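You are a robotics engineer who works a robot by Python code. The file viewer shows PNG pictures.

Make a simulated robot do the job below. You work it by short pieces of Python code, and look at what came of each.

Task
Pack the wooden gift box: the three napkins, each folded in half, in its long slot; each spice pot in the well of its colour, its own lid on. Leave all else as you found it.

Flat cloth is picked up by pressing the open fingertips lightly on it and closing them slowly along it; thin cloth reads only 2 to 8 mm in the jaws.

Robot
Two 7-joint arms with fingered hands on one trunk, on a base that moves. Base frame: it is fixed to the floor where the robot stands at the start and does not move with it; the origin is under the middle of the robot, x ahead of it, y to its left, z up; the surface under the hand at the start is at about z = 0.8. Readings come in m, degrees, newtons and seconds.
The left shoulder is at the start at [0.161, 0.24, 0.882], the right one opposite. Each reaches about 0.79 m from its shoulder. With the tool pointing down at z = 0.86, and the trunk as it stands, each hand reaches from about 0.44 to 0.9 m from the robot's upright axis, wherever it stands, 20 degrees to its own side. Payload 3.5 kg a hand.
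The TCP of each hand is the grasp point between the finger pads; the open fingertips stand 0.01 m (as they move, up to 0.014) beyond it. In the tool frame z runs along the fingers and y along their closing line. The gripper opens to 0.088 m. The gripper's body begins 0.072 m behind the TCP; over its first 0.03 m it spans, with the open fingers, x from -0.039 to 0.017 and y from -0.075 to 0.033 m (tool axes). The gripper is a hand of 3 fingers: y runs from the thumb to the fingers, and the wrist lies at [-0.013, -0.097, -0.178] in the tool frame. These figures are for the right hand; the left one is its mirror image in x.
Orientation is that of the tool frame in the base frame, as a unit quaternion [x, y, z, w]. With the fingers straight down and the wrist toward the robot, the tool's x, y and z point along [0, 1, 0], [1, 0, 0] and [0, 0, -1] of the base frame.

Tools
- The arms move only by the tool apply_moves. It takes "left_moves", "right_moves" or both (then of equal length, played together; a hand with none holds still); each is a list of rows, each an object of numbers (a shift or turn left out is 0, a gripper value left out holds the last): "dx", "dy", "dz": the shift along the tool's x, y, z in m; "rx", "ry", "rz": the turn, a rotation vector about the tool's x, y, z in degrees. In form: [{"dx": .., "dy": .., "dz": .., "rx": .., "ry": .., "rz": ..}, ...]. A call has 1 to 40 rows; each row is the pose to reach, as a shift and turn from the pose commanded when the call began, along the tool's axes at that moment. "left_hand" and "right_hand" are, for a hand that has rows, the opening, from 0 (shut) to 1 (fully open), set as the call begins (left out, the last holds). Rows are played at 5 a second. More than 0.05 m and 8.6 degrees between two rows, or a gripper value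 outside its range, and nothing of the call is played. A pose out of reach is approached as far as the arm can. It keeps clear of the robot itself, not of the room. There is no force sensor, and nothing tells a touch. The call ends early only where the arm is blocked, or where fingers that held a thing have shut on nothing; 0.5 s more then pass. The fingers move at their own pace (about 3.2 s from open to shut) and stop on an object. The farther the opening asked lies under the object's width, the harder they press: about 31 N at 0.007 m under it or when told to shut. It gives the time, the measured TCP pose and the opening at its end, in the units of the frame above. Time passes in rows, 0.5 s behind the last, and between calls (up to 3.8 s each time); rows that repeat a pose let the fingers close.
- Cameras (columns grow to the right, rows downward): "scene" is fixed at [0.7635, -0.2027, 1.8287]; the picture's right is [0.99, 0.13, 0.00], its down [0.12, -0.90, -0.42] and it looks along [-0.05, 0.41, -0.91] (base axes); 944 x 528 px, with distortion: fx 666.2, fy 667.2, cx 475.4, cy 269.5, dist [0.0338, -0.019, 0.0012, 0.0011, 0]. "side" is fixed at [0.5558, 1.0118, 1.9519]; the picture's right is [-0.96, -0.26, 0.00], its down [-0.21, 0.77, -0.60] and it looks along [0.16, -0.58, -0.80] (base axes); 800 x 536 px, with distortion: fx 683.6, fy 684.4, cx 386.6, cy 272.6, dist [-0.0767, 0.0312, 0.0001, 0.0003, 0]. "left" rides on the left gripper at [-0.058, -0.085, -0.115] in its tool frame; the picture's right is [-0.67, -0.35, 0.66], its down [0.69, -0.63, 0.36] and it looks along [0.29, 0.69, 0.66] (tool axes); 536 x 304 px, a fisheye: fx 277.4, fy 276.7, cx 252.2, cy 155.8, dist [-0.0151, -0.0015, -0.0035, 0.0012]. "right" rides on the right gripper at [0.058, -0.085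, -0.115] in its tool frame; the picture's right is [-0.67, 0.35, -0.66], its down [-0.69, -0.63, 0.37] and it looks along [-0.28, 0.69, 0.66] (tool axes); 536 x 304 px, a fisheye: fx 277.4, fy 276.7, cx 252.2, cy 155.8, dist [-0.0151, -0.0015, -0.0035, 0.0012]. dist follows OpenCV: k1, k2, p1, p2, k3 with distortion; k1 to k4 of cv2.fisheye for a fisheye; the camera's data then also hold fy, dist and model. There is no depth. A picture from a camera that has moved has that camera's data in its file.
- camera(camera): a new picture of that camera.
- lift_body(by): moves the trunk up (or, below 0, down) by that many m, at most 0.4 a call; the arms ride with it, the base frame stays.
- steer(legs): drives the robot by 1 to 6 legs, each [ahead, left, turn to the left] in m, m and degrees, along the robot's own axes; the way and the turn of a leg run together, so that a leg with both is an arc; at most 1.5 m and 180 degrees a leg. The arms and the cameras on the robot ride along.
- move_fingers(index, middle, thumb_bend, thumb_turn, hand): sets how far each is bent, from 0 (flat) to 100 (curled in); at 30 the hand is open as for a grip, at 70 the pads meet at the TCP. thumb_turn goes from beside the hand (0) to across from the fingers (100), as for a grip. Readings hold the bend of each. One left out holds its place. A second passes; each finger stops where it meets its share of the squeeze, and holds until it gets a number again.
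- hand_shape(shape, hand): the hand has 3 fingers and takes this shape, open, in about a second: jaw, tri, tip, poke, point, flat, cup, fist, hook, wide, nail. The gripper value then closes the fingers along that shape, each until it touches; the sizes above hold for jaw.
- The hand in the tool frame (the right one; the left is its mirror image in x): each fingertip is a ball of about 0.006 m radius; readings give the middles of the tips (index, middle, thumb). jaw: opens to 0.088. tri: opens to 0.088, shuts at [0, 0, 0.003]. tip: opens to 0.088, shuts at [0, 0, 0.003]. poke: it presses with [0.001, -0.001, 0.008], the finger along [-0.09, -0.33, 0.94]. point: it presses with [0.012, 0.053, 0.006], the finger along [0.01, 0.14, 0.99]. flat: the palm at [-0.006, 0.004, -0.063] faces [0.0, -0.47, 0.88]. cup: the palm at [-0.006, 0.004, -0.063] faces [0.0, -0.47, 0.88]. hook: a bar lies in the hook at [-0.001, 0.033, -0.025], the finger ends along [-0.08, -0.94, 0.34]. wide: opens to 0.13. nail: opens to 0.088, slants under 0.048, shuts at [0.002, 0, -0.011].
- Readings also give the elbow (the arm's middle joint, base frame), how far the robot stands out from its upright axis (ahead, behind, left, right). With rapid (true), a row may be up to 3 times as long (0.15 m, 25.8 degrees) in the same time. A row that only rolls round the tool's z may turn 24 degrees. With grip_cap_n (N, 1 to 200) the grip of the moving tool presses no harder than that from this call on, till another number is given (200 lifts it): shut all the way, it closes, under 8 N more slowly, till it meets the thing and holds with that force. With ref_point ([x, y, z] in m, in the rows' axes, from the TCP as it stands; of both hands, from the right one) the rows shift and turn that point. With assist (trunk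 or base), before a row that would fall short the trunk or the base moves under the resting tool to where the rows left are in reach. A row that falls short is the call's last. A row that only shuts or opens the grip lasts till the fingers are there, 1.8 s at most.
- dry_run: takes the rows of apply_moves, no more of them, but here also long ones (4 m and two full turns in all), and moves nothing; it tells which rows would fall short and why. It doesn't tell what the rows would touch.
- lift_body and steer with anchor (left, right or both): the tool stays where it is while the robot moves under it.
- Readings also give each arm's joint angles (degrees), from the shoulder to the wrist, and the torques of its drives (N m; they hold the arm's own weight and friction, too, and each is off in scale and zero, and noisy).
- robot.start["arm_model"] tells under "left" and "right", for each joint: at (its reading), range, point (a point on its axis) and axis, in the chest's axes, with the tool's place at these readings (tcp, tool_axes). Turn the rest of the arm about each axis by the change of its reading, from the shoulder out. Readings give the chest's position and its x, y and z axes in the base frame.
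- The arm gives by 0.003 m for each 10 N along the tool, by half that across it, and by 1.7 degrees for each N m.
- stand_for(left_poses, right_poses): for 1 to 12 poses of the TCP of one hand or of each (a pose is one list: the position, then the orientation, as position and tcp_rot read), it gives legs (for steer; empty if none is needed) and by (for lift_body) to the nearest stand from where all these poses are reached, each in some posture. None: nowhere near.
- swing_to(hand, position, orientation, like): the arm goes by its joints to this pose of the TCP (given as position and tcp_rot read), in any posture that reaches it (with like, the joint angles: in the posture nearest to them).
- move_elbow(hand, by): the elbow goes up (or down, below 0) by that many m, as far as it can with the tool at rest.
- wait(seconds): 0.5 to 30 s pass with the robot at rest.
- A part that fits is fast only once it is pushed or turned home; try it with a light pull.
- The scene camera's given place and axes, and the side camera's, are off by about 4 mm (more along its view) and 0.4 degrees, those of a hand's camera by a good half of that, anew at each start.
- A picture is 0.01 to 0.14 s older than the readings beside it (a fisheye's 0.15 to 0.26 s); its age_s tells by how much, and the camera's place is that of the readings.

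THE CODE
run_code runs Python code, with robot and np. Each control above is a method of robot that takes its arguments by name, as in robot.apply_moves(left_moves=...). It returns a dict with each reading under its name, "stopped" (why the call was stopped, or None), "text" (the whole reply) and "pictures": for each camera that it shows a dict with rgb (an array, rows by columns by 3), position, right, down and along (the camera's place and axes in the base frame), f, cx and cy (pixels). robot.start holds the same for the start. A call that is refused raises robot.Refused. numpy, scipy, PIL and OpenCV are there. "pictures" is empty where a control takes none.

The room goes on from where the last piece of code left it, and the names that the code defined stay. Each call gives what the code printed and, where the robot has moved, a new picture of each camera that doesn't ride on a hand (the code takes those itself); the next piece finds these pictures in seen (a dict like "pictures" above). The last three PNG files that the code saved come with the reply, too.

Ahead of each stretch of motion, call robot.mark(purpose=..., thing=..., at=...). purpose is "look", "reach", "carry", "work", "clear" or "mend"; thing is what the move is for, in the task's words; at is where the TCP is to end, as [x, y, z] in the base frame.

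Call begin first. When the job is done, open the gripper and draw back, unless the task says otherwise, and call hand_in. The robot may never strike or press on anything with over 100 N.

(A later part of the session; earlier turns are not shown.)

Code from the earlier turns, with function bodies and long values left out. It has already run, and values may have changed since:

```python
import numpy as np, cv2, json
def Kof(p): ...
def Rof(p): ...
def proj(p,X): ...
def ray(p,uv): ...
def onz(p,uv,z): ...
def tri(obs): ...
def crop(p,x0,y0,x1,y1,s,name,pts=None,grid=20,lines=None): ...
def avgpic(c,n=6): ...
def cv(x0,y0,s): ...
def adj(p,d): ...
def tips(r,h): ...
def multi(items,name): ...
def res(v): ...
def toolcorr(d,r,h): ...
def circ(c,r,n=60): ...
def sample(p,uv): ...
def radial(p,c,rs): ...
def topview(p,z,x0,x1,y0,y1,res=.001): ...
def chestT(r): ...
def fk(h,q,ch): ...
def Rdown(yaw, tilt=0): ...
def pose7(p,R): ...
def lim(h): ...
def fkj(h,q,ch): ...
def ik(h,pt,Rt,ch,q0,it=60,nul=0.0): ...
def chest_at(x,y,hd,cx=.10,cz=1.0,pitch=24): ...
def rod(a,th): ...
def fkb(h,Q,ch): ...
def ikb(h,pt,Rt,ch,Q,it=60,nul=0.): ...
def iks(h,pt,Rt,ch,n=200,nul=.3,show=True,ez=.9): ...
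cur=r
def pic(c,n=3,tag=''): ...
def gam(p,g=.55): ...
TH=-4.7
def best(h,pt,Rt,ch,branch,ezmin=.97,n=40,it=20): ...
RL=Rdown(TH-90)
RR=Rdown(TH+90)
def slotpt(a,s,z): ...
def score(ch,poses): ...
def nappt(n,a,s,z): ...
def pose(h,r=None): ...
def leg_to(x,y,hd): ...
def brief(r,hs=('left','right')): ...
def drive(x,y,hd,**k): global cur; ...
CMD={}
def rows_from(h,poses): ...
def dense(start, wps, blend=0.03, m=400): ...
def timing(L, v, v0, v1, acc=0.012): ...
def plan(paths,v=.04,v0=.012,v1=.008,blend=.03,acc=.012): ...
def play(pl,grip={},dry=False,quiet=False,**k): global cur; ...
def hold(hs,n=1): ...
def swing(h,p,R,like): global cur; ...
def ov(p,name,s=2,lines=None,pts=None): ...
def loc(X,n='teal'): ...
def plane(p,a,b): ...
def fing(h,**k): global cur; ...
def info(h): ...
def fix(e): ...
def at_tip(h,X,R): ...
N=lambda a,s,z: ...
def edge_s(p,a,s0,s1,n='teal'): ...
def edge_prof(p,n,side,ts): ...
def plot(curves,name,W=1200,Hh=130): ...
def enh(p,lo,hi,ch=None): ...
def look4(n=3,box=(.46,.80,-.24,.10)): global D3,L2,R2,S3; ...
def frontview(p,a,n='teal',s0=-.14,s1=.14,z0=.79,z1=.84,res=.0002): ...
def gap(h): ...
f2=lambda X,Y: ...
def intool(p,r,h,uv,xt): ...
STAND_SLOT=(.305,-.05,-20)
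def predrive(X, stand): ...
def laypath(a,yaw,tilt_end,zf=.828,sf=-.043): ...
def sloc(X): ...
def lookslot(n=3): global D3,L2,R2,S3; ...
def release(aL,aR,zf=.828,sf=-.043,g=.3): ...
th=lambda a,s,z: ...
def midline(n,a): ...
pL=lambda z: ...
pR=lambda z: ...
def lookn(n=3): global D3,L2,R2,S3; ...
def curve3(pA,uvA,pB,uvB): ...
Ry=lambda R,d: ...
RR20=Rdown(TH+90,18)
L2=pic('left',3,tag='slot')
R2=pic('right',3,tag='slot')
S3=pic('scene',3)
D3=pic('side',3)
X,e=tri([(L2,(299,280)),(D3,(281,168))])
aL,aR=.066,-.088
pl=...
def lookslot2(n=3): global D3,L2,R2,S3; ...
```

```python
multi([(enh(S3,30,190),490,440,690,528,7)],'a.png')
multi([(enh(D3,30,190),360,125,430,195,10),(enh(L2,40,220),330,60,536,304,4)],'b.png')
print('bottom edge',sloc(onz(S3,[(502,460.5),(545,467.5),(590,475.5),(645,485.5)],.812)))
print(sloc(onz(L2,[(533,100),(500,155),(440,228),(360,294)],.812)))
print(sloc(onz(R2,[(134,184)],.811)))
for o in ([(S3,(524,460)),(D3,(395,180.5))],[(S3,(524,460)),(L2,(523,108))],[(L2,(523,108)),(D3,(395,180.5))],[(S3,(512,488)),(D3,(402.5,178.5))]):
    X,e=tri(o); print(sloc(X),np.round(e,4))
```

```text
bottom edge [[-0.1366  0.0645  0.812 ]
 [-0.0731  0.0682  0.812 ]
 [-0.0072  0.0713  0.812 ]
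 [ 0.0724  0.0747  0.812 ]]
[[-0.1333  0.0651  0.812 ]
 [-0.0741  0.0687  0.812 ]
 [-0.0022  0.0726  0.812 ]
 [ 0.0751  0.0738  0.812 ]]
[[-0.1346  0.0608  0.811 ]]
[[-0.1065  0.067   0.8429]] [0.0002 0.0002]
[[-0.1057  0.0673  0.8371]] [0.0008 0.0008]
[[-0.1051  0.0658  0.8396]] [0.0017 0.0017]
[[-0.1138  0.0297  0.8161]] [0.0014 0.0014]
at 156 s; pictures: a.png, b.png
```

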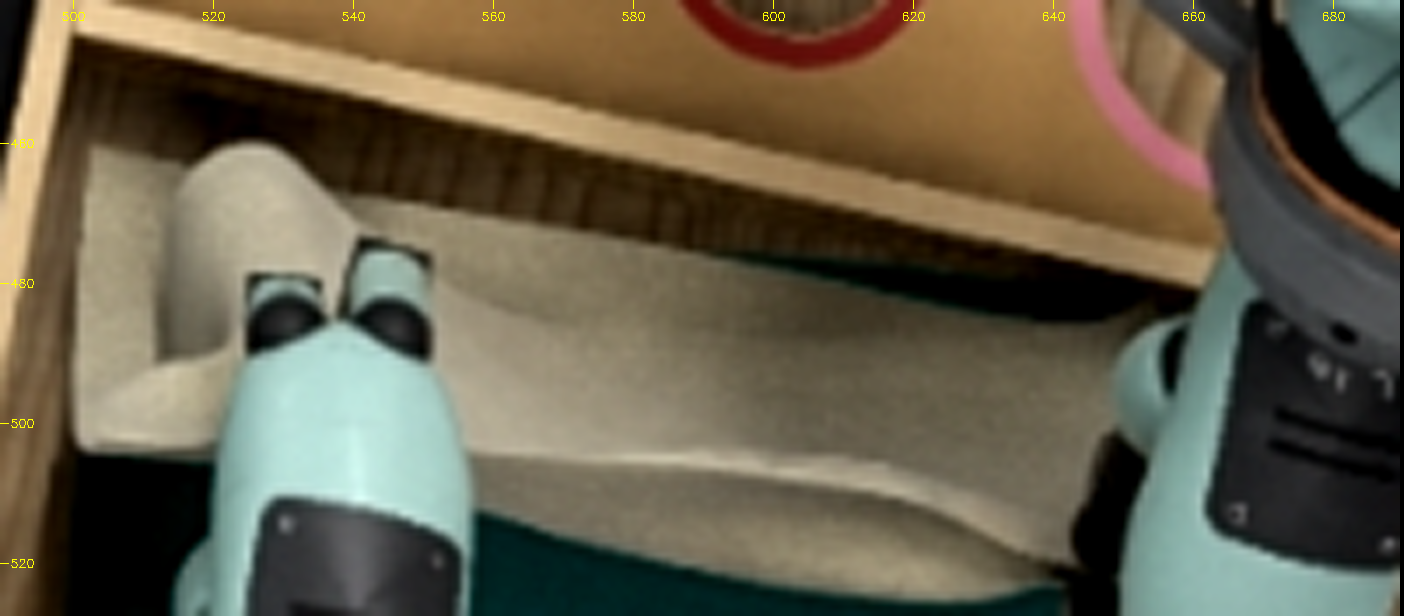

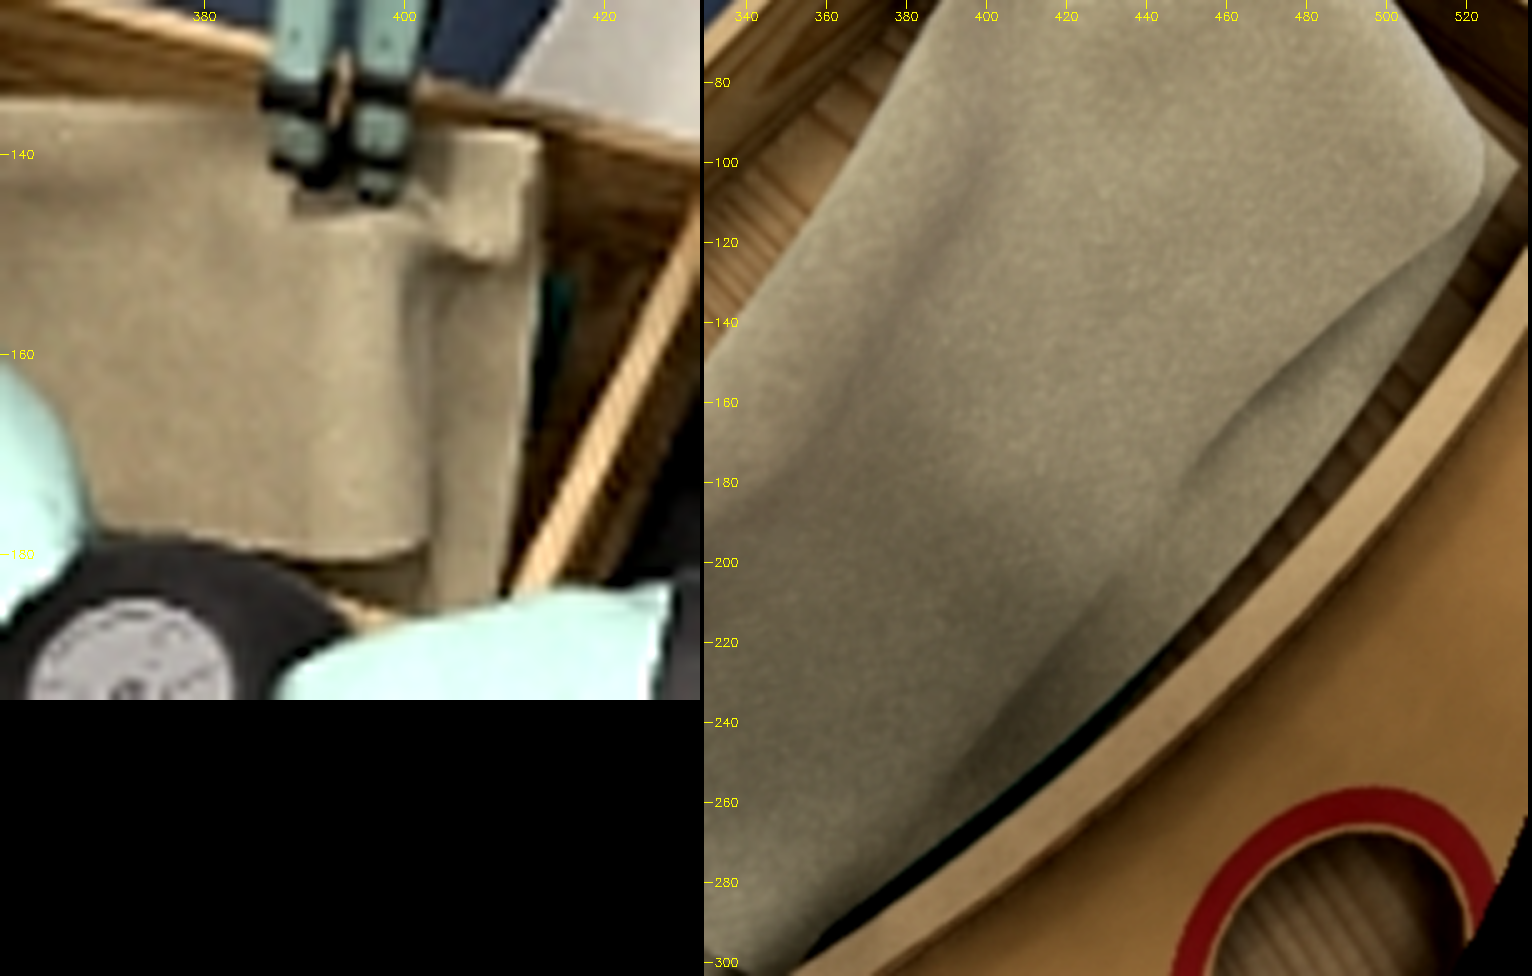

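```python
RRu=Ry(Rdown(TH+90,24),16)
pl=plan({'left':[(slotpt(aL,.026,.906),RL)],'right':[(slotpt(aR-.001,.036,.916),RRu)]},v=.014,v0=.008,v1=.006,acc=.004)
play(pl,dry=True)
robot.mark(purpose='work',thing='cream napkin',at=[float(v) for v in slotpt(aR,.036,.916)])
play(pl); print(gap('left'),gap('right'))
lookslot2()
multi([(enh(S3,30,190),490,430,690,528,5),(enh(D3,30,190),360,125,430,195,8)],'c.png')
```

```text
9 rows; every row is in reach
left fingertips at the last pose, as now bent (base frame): [[0.98, -0.107, 0.902], [0.996, -0.106, 0.903], [0.982, -0.095, 0.904]]
right fingertips at the last pose, as now bent (base frame): [[0.827, -0.072, 0.918], [0.841, -0.071, 0.913], [0.834, -0.076, 0.916]]
t 158.1 stopped None base [0.3014, -0.0508, -20.0] chest [0.3637, -0.0709, 1.0278]
  left [ 0.9859 -0.0988  0.9063] yaw -94.8 z [ 0.002 -0.002 -1.   ] open 0.0 bend [66.0, 68.0, 72.0, 100.0] q [87.3, 52.7, -41.1, 66.0, 130.5, -98.5, -15.0] elb [0.794, 0.18, 1.006]
  right [ 0.8328 -0.0765  0.9164] yaw 85.4 z [-0.244  0.41  -0.879] open 0.0 bend [71.0, 71.0, 73.0, 100.0] q [109.2, 23.1, -79.5, 57.6, -44.8, 75.5, 95.5] elb [0.631, -0.387, 1.048]
[11.9 18. ] [8.9 7.8]
at 158 s; pictures: scene, side, a.png, b.png, c.png
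```

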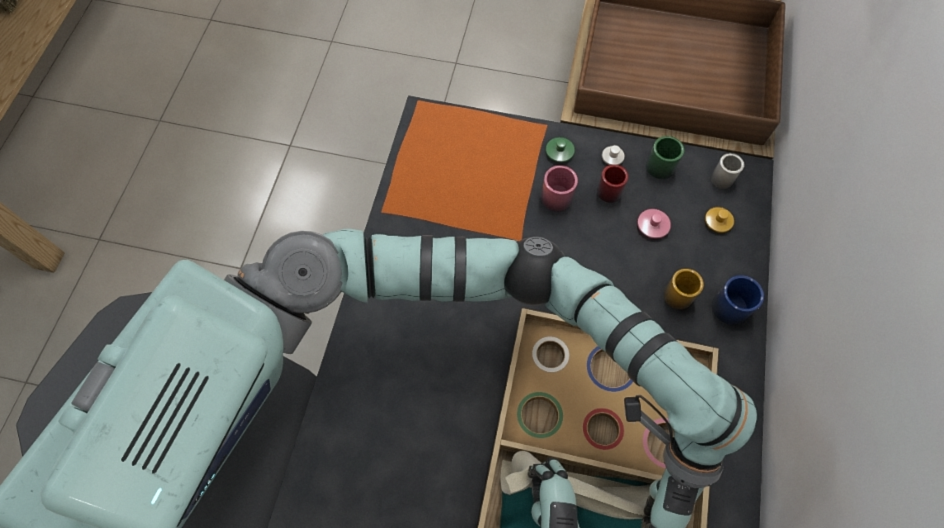

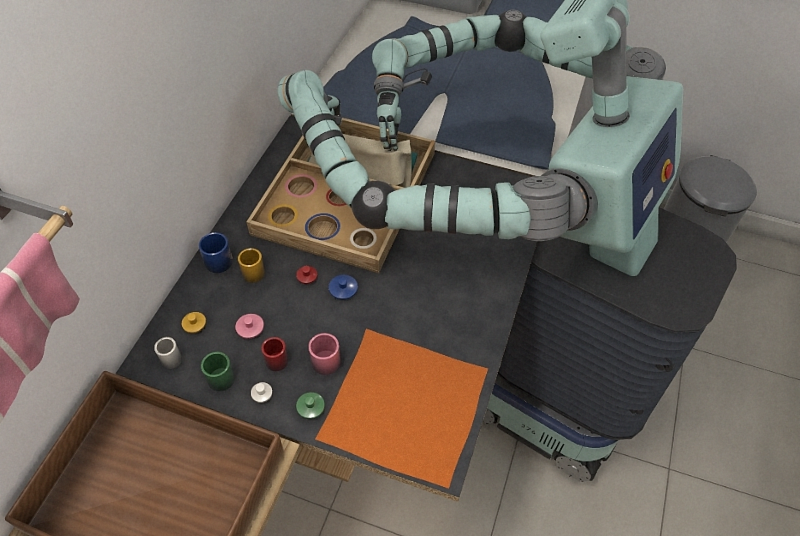

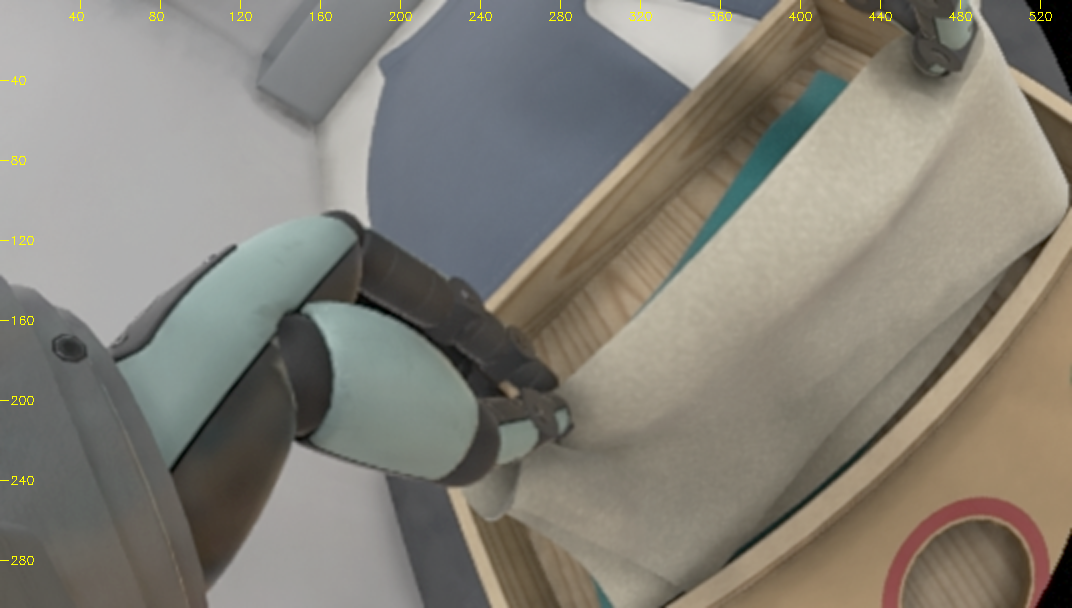

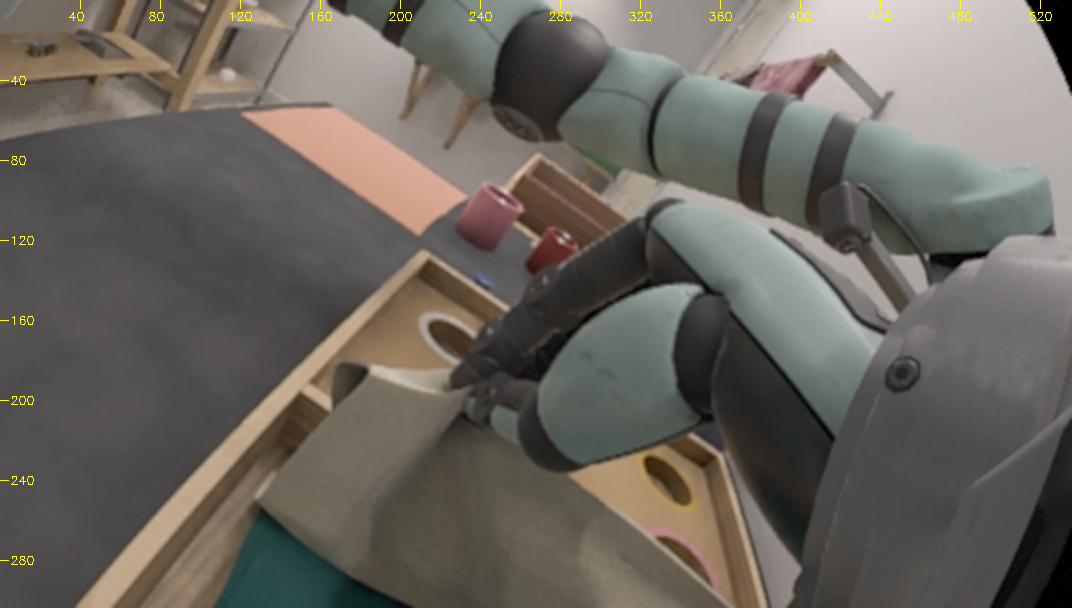

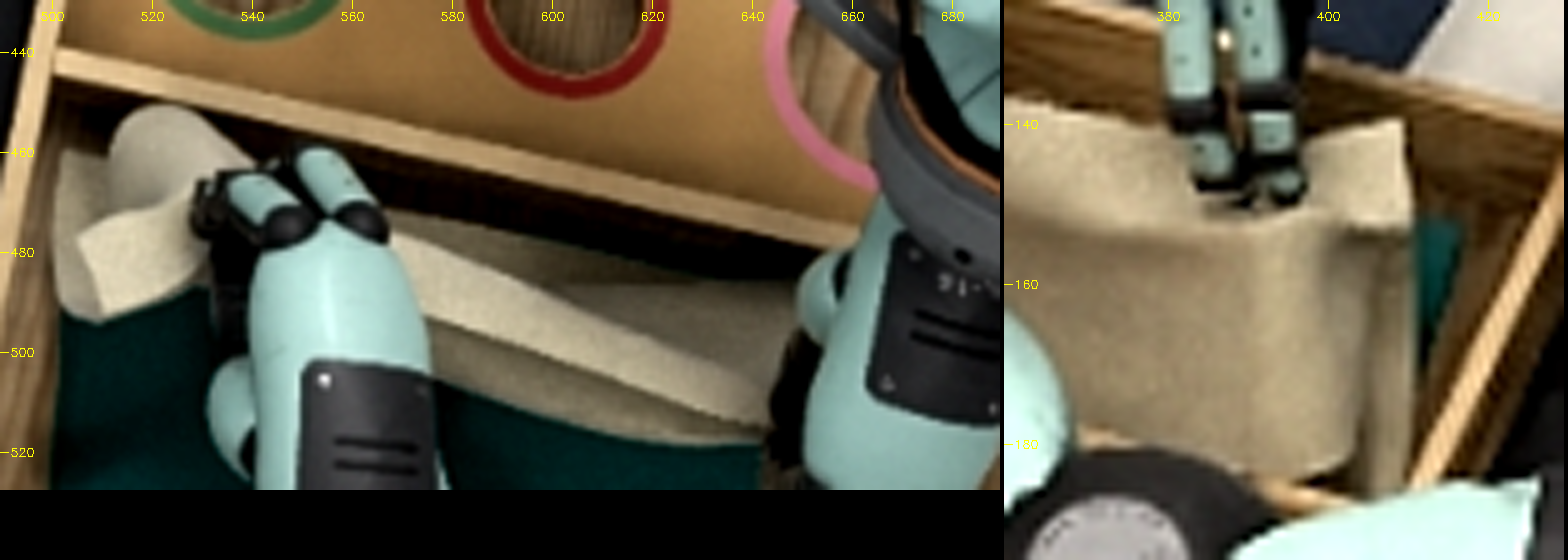

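```python
robot.mark(purpose='carry',thing='cream napkin',at=[float(v) for v in slotpt(aL,-.038,.831)])
pl=plan({'left':[(slotpt(aL+da,s,z),Rdown(TH-90,t)) for da,s,z,t in [(0,.016,.890,3),(.002,-.012,.860,7),(.004,-.038,.831,12)]],
         'right':[(slotpt(aR+da,s,z),Ry(Rdown(TH+90,t),p)) for da,s,z,t,p in [(-.001,.028,.896,22,16),(.001,-.008,.862,13,14),(.003,-.042,.833,4,10)]]},v=.012,v0=.006,v1=.005,acc=.004,blend=.015)
play(pl); print(gap('left'),gap('right'))
lookslot2()
```

```text
t 161.2 stopped None base [0.3014, -0.0508, -20.0] chest [0.3636, -0.0713, 1.0278]
  left [ 0.9848 -0.1627  0.8313] yaw -94.6 z [-0.012 -0.208 -0.978] open 0.0 bend [66.0, 68.0, 72.0, 100.0] q [77.9, 42.7, -35.9, 62.2, 122.5, -82.3, -28.5] elb [0.786, 0.153, 0.944]
  right [ 0.8307 -0.1545  0.8333] yaw 85.4 z [-0.164  0.086 -0.983] open 0.0 bend [71.0, 71.0, 73.0, 100.0] q [110.8, 29.4, -91.3, 66.1, -55.3, 70.3, 100.1] elb [0.621, -0.416, 1.06]
[12.4 17.3] [7.6 9.2]
at 161 s; pictures: scene, side, a.png, b.png, c.png
```

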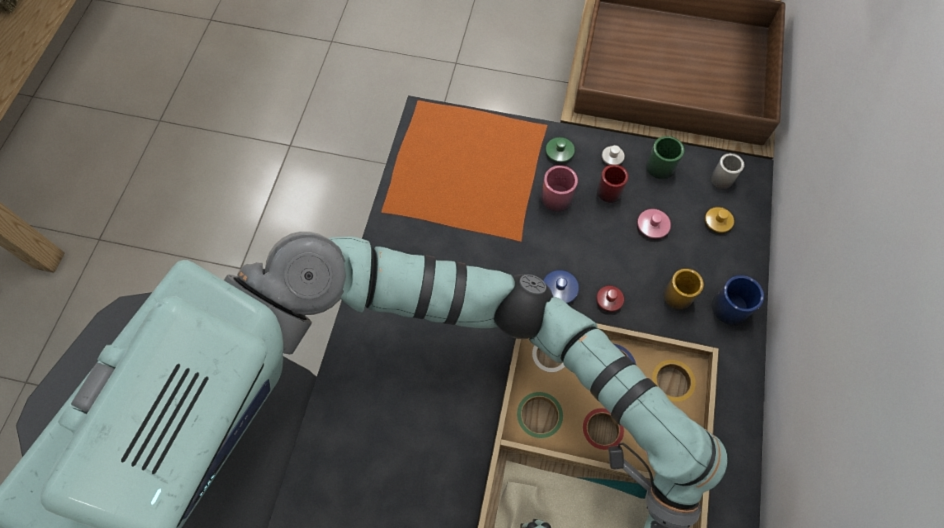

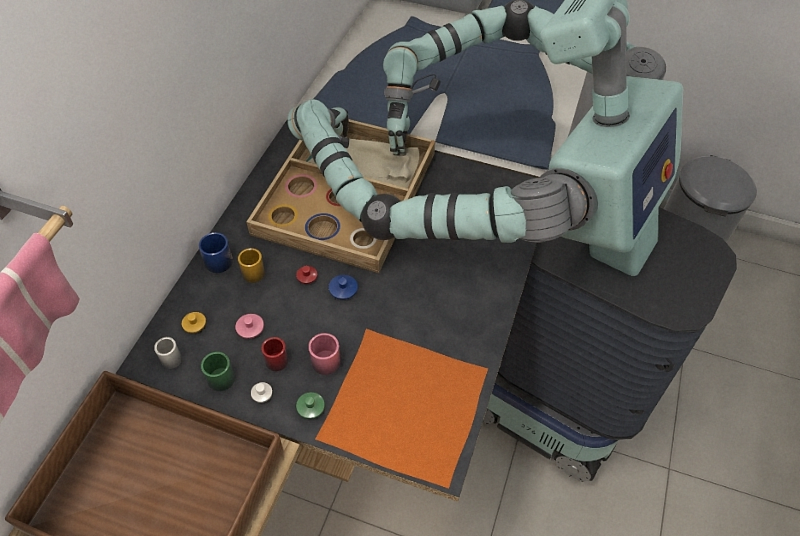

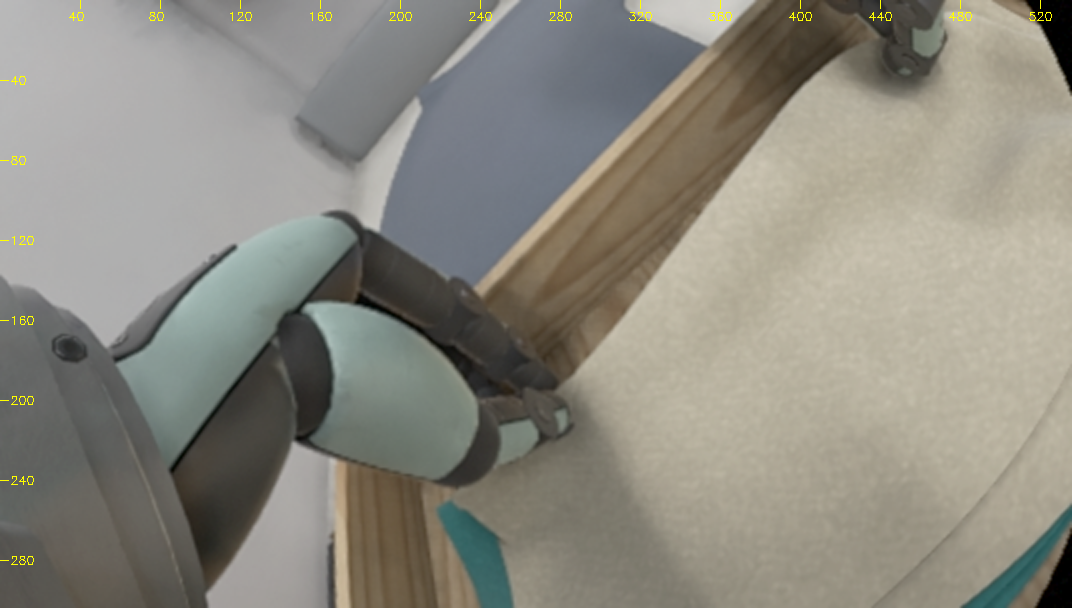

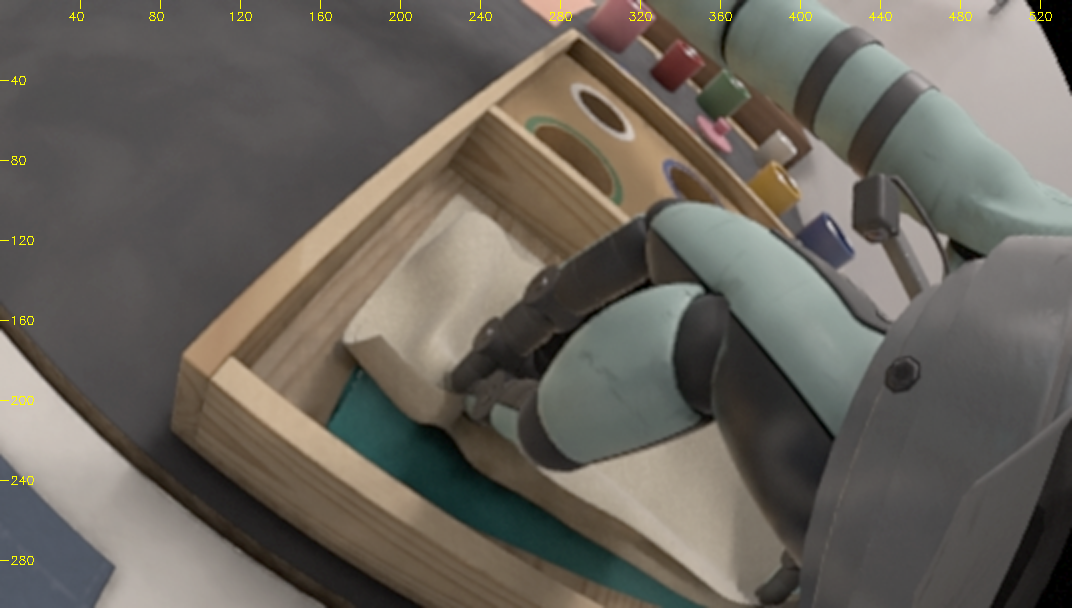

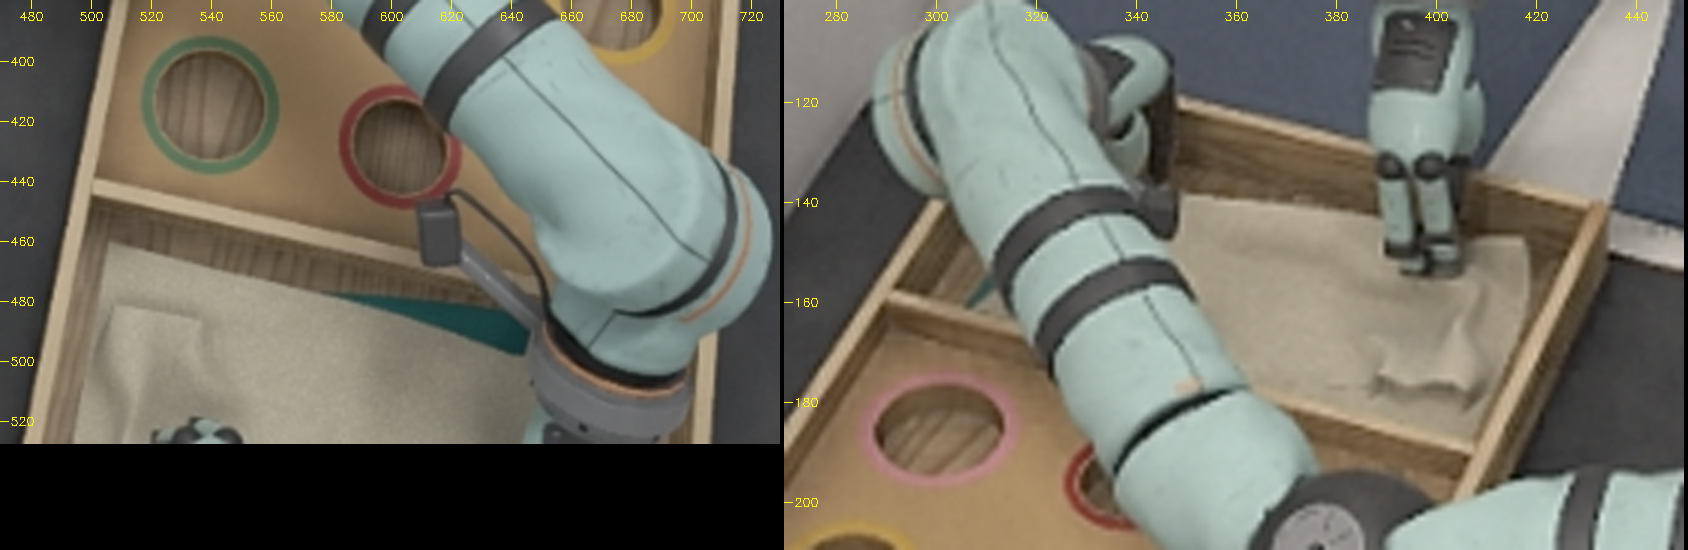

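```python
multi([(enh(S3,70,190),485,450,660,528,6),(enh(D3,70,200),350,135,430,195,9)],'a.png')
multi([(enh(R2,90,220),150,85,290,230,6),(enh(L2,150,230),380,0,536,304,3)],'b.png')
print('bottom',sloc(onz(S3,[(506,460),(580,477),(644,498)],.812)))
print('top',sloc(onz(S3,[(508,481),(536,485)],.82)))
print('top edge L',sloc(onz(L2,[(440,303),(490,250),(520,210),(535,183)],.814)),'bottom L',sloc(onz(L2,[(482,303),(535,252)],.812)))
```

```text
bottom [[-0.131   0.0664  0.812 ]
 [-0.0211  0.0661  0.812 ]
 [ 0.0727  0.0573  0.812 ]]
top [[-0.1227  0.0371  0.82  ]
 [-0.0823  0.0403  0.82  ]]
top edge L [[ 0.0221  0.0529  0.814 ]
 [-0.005   0.0499  0.814 ]
 [-0.0245  0.048   0.814 ]
 [-0.0373  0.0459  0.814 ]] bottom L [[ 0.0088  0.0642  0.812 ]
 [-0.0187  0.0649  0.812 ]]
at 161 s; pictures: a.png, b.png
```

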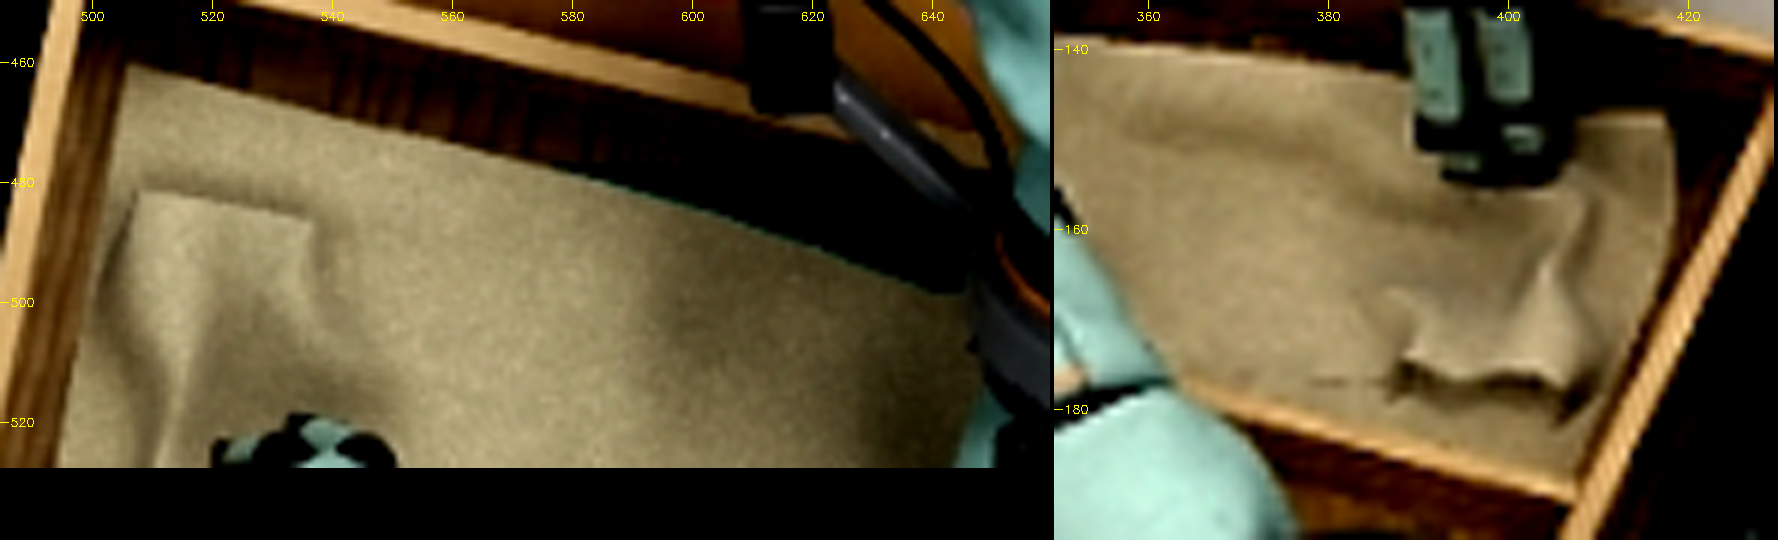

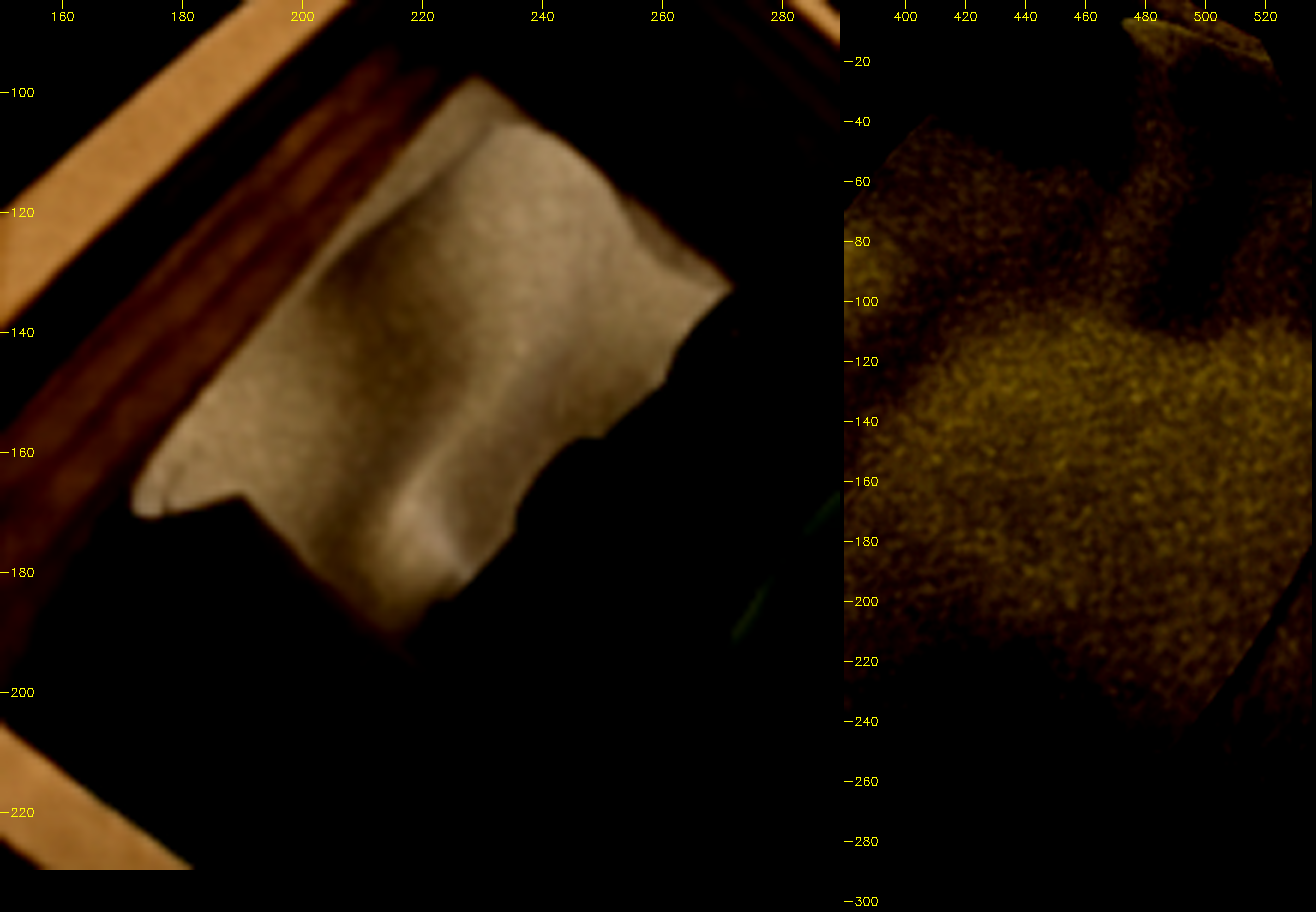

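```python
robot.mark(purpose='work',thing='cream napkin',at=[float(v) for v in slotpt(aR+.003,-.022,.834)])
pl=plan({'left':[(slotpt(aL+.004,-.034,.830),Rdown(TH-90,12))],'right':[(slotpt(aR+.003,-.022,.834),Ry(Rdown(TH+90,6),10))]},v=.007,v0=.005,v1=.004,acc=.004)
play(pl); print(gap('left'),gap('right'))
lookslot2()
multi([(enh(S3,70,190),485,450,660,528,6),(enh(D3,70,200),350,135,430,195,9)],'c.png')
```

```text
t 162.2 stopped None base [0.3014, -0.0508, -20.0] chest [0.3637, -0.0711, 1.0278]
  left [ 0.9854 -0.1584  0.8307] yaw -94.6 z [-0.012 -0.206 -0.978] open 0.0 bend [66.0, 68.0, 72.0, 100.0] q [77.5, 43.2, -35.7, 62.5, 122.8, -82.5, -28.7] elb [0.786, 0.156, 0.943]
  right [ 0.8323 -0.1345  0.8352] yaw 85.5 z [-0.165  0.111 -0.98 ] open 0.0 bend [71.0, 71.0, 73.0, 100.0] q [110.6, 27.1, -90.3, 64.6, -54.6, 69.5, 100.7] elb [0.625, -0.405, 1.056]
[12.4 17.3] [7.6 9.2]
at 162 s; pictures: scene, side, a.png, b.png, c.png
```

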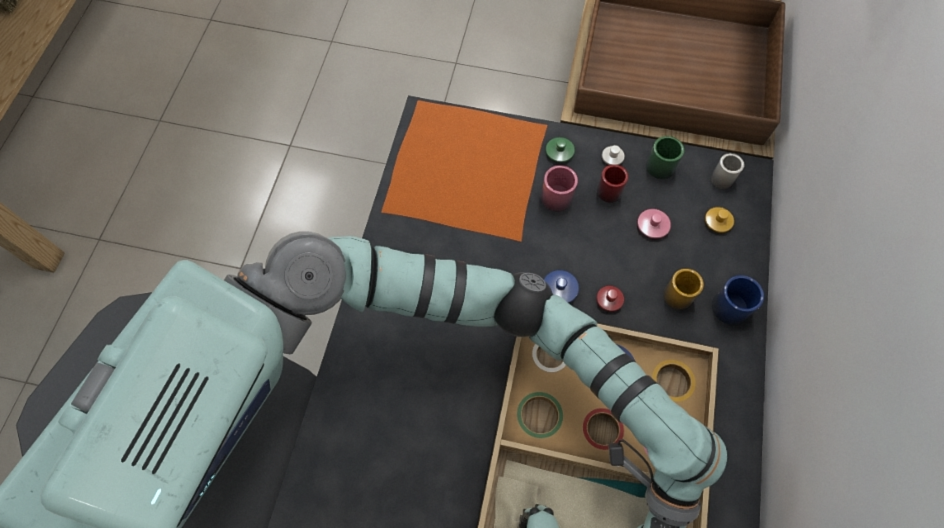

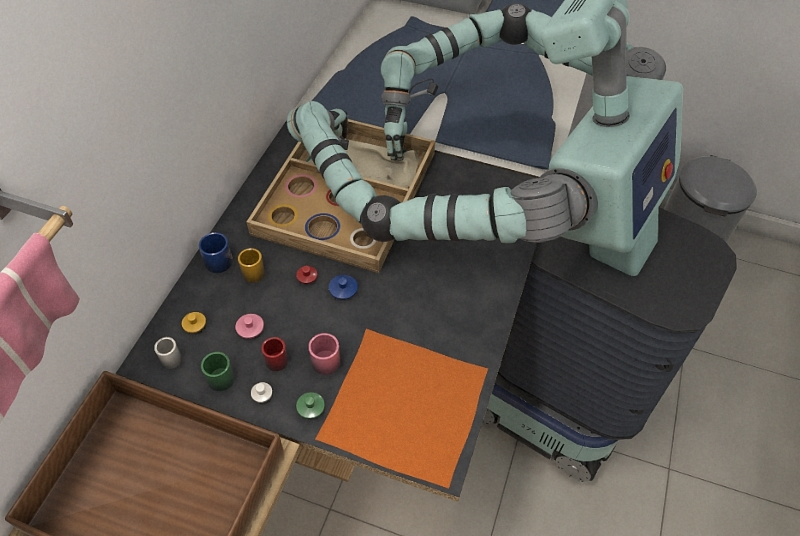

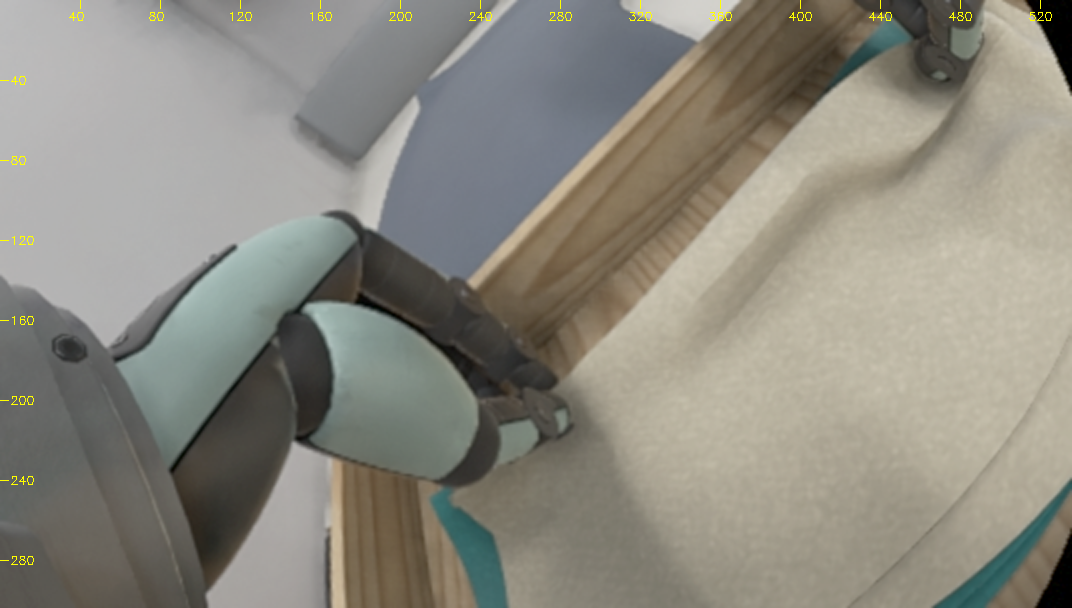

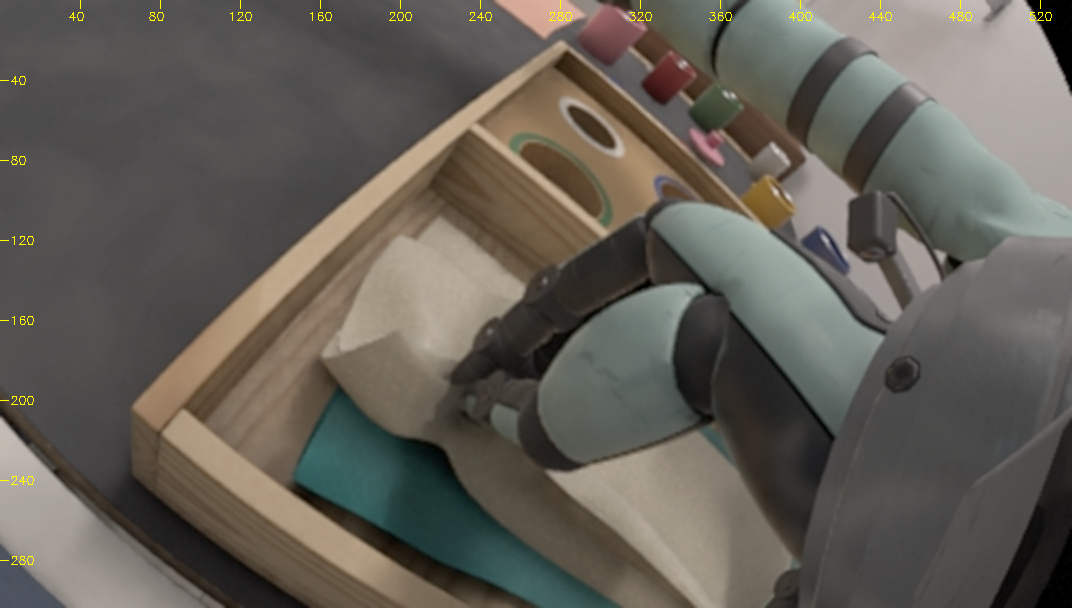

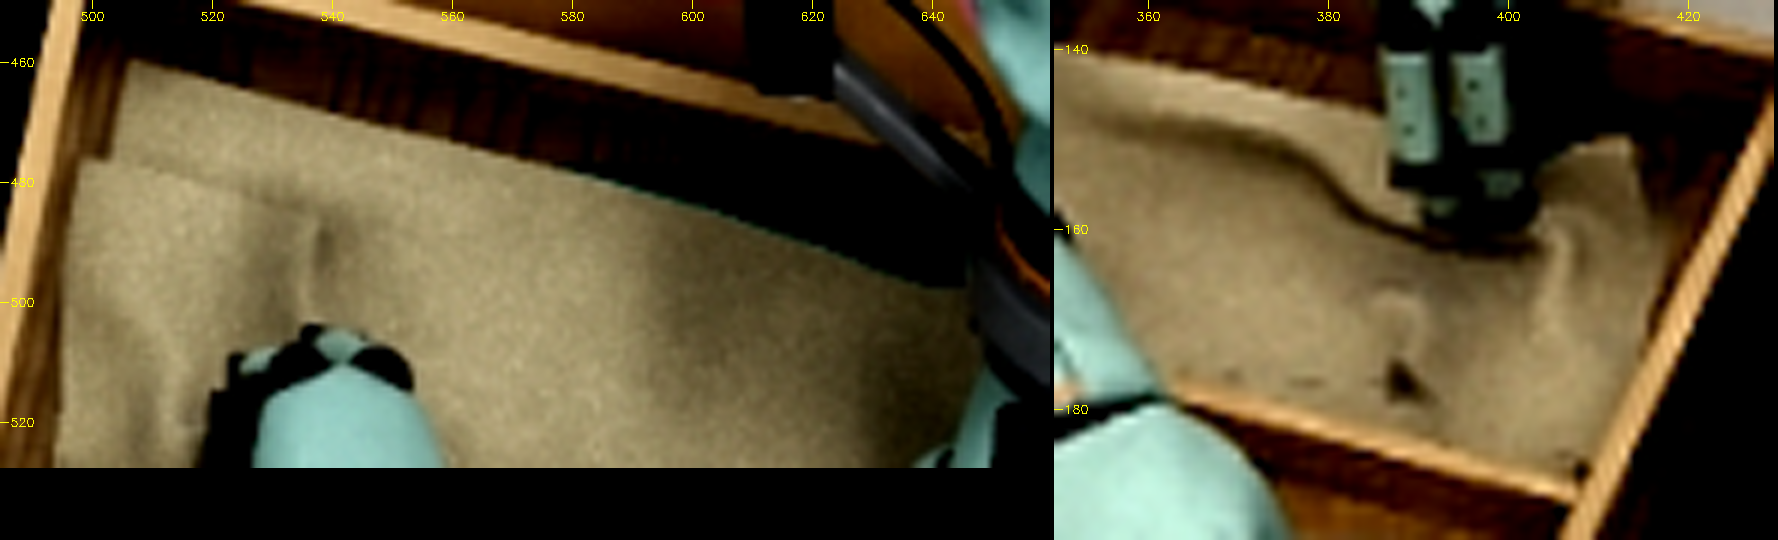

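```python
play(plan({'right':[(slotpt(aR+.003,-.037,.832),Ry(Rdown(TH+90,3),8))]},v=.008,v0=.006,v1=.005),quiet=True)
robot.mark(purpose='clear',thing='cream napkin',at=[float(v) for v in slotpt(aL,0,.94)])
h0=hold(['left','right'],3)
pl=plan({'left':[(slotpt(aL+.004,-.035,.866),Rdown(TH-90,9)),(slotpt(aL+.008,.0,.94),RL)],'right':[(slotpt(aR+.003,-.037,.868),Ry(RR,5)),(slotpt(aR,.0,.94),RR)]},v=.025,v0=.003,v1=.01,acc=.005)
play({h:h0[h]+pl[h] for h in pl},grip={'left':.3,'right':.3})
lookslot2()
```

```text
t 167.0 stopped None base [0.3014, -0.0508, -20.0] chest [0.3635, -0.0711, 1.0277]
  left [ 0.992 -0.125  0.941] yaw -94.7 z [ 0.006 -0.002 -1.   ] open 0.0264 bend [58.0, 57.0, 59.0, 100.0] q [93.8, 48.2, -41.2, 58.8, 130.7, -102.6, -12.7] elb [0.799, 0.147, 1.027]
  right [ 0.8308 -0.1123  0.9404] yaw 85.4 z [-0.002  0.    -1.   ] open 0.0261 bend [58.0, 58.0, 58.0, 100.0] q [125.4, 30.3, -90.1, 72.1, -58.3, 67.3, 112.5] elb [0.611, -0.394, 1.139]
at 167 s; pictures: scene, side, a.png, b.png, c.png
```

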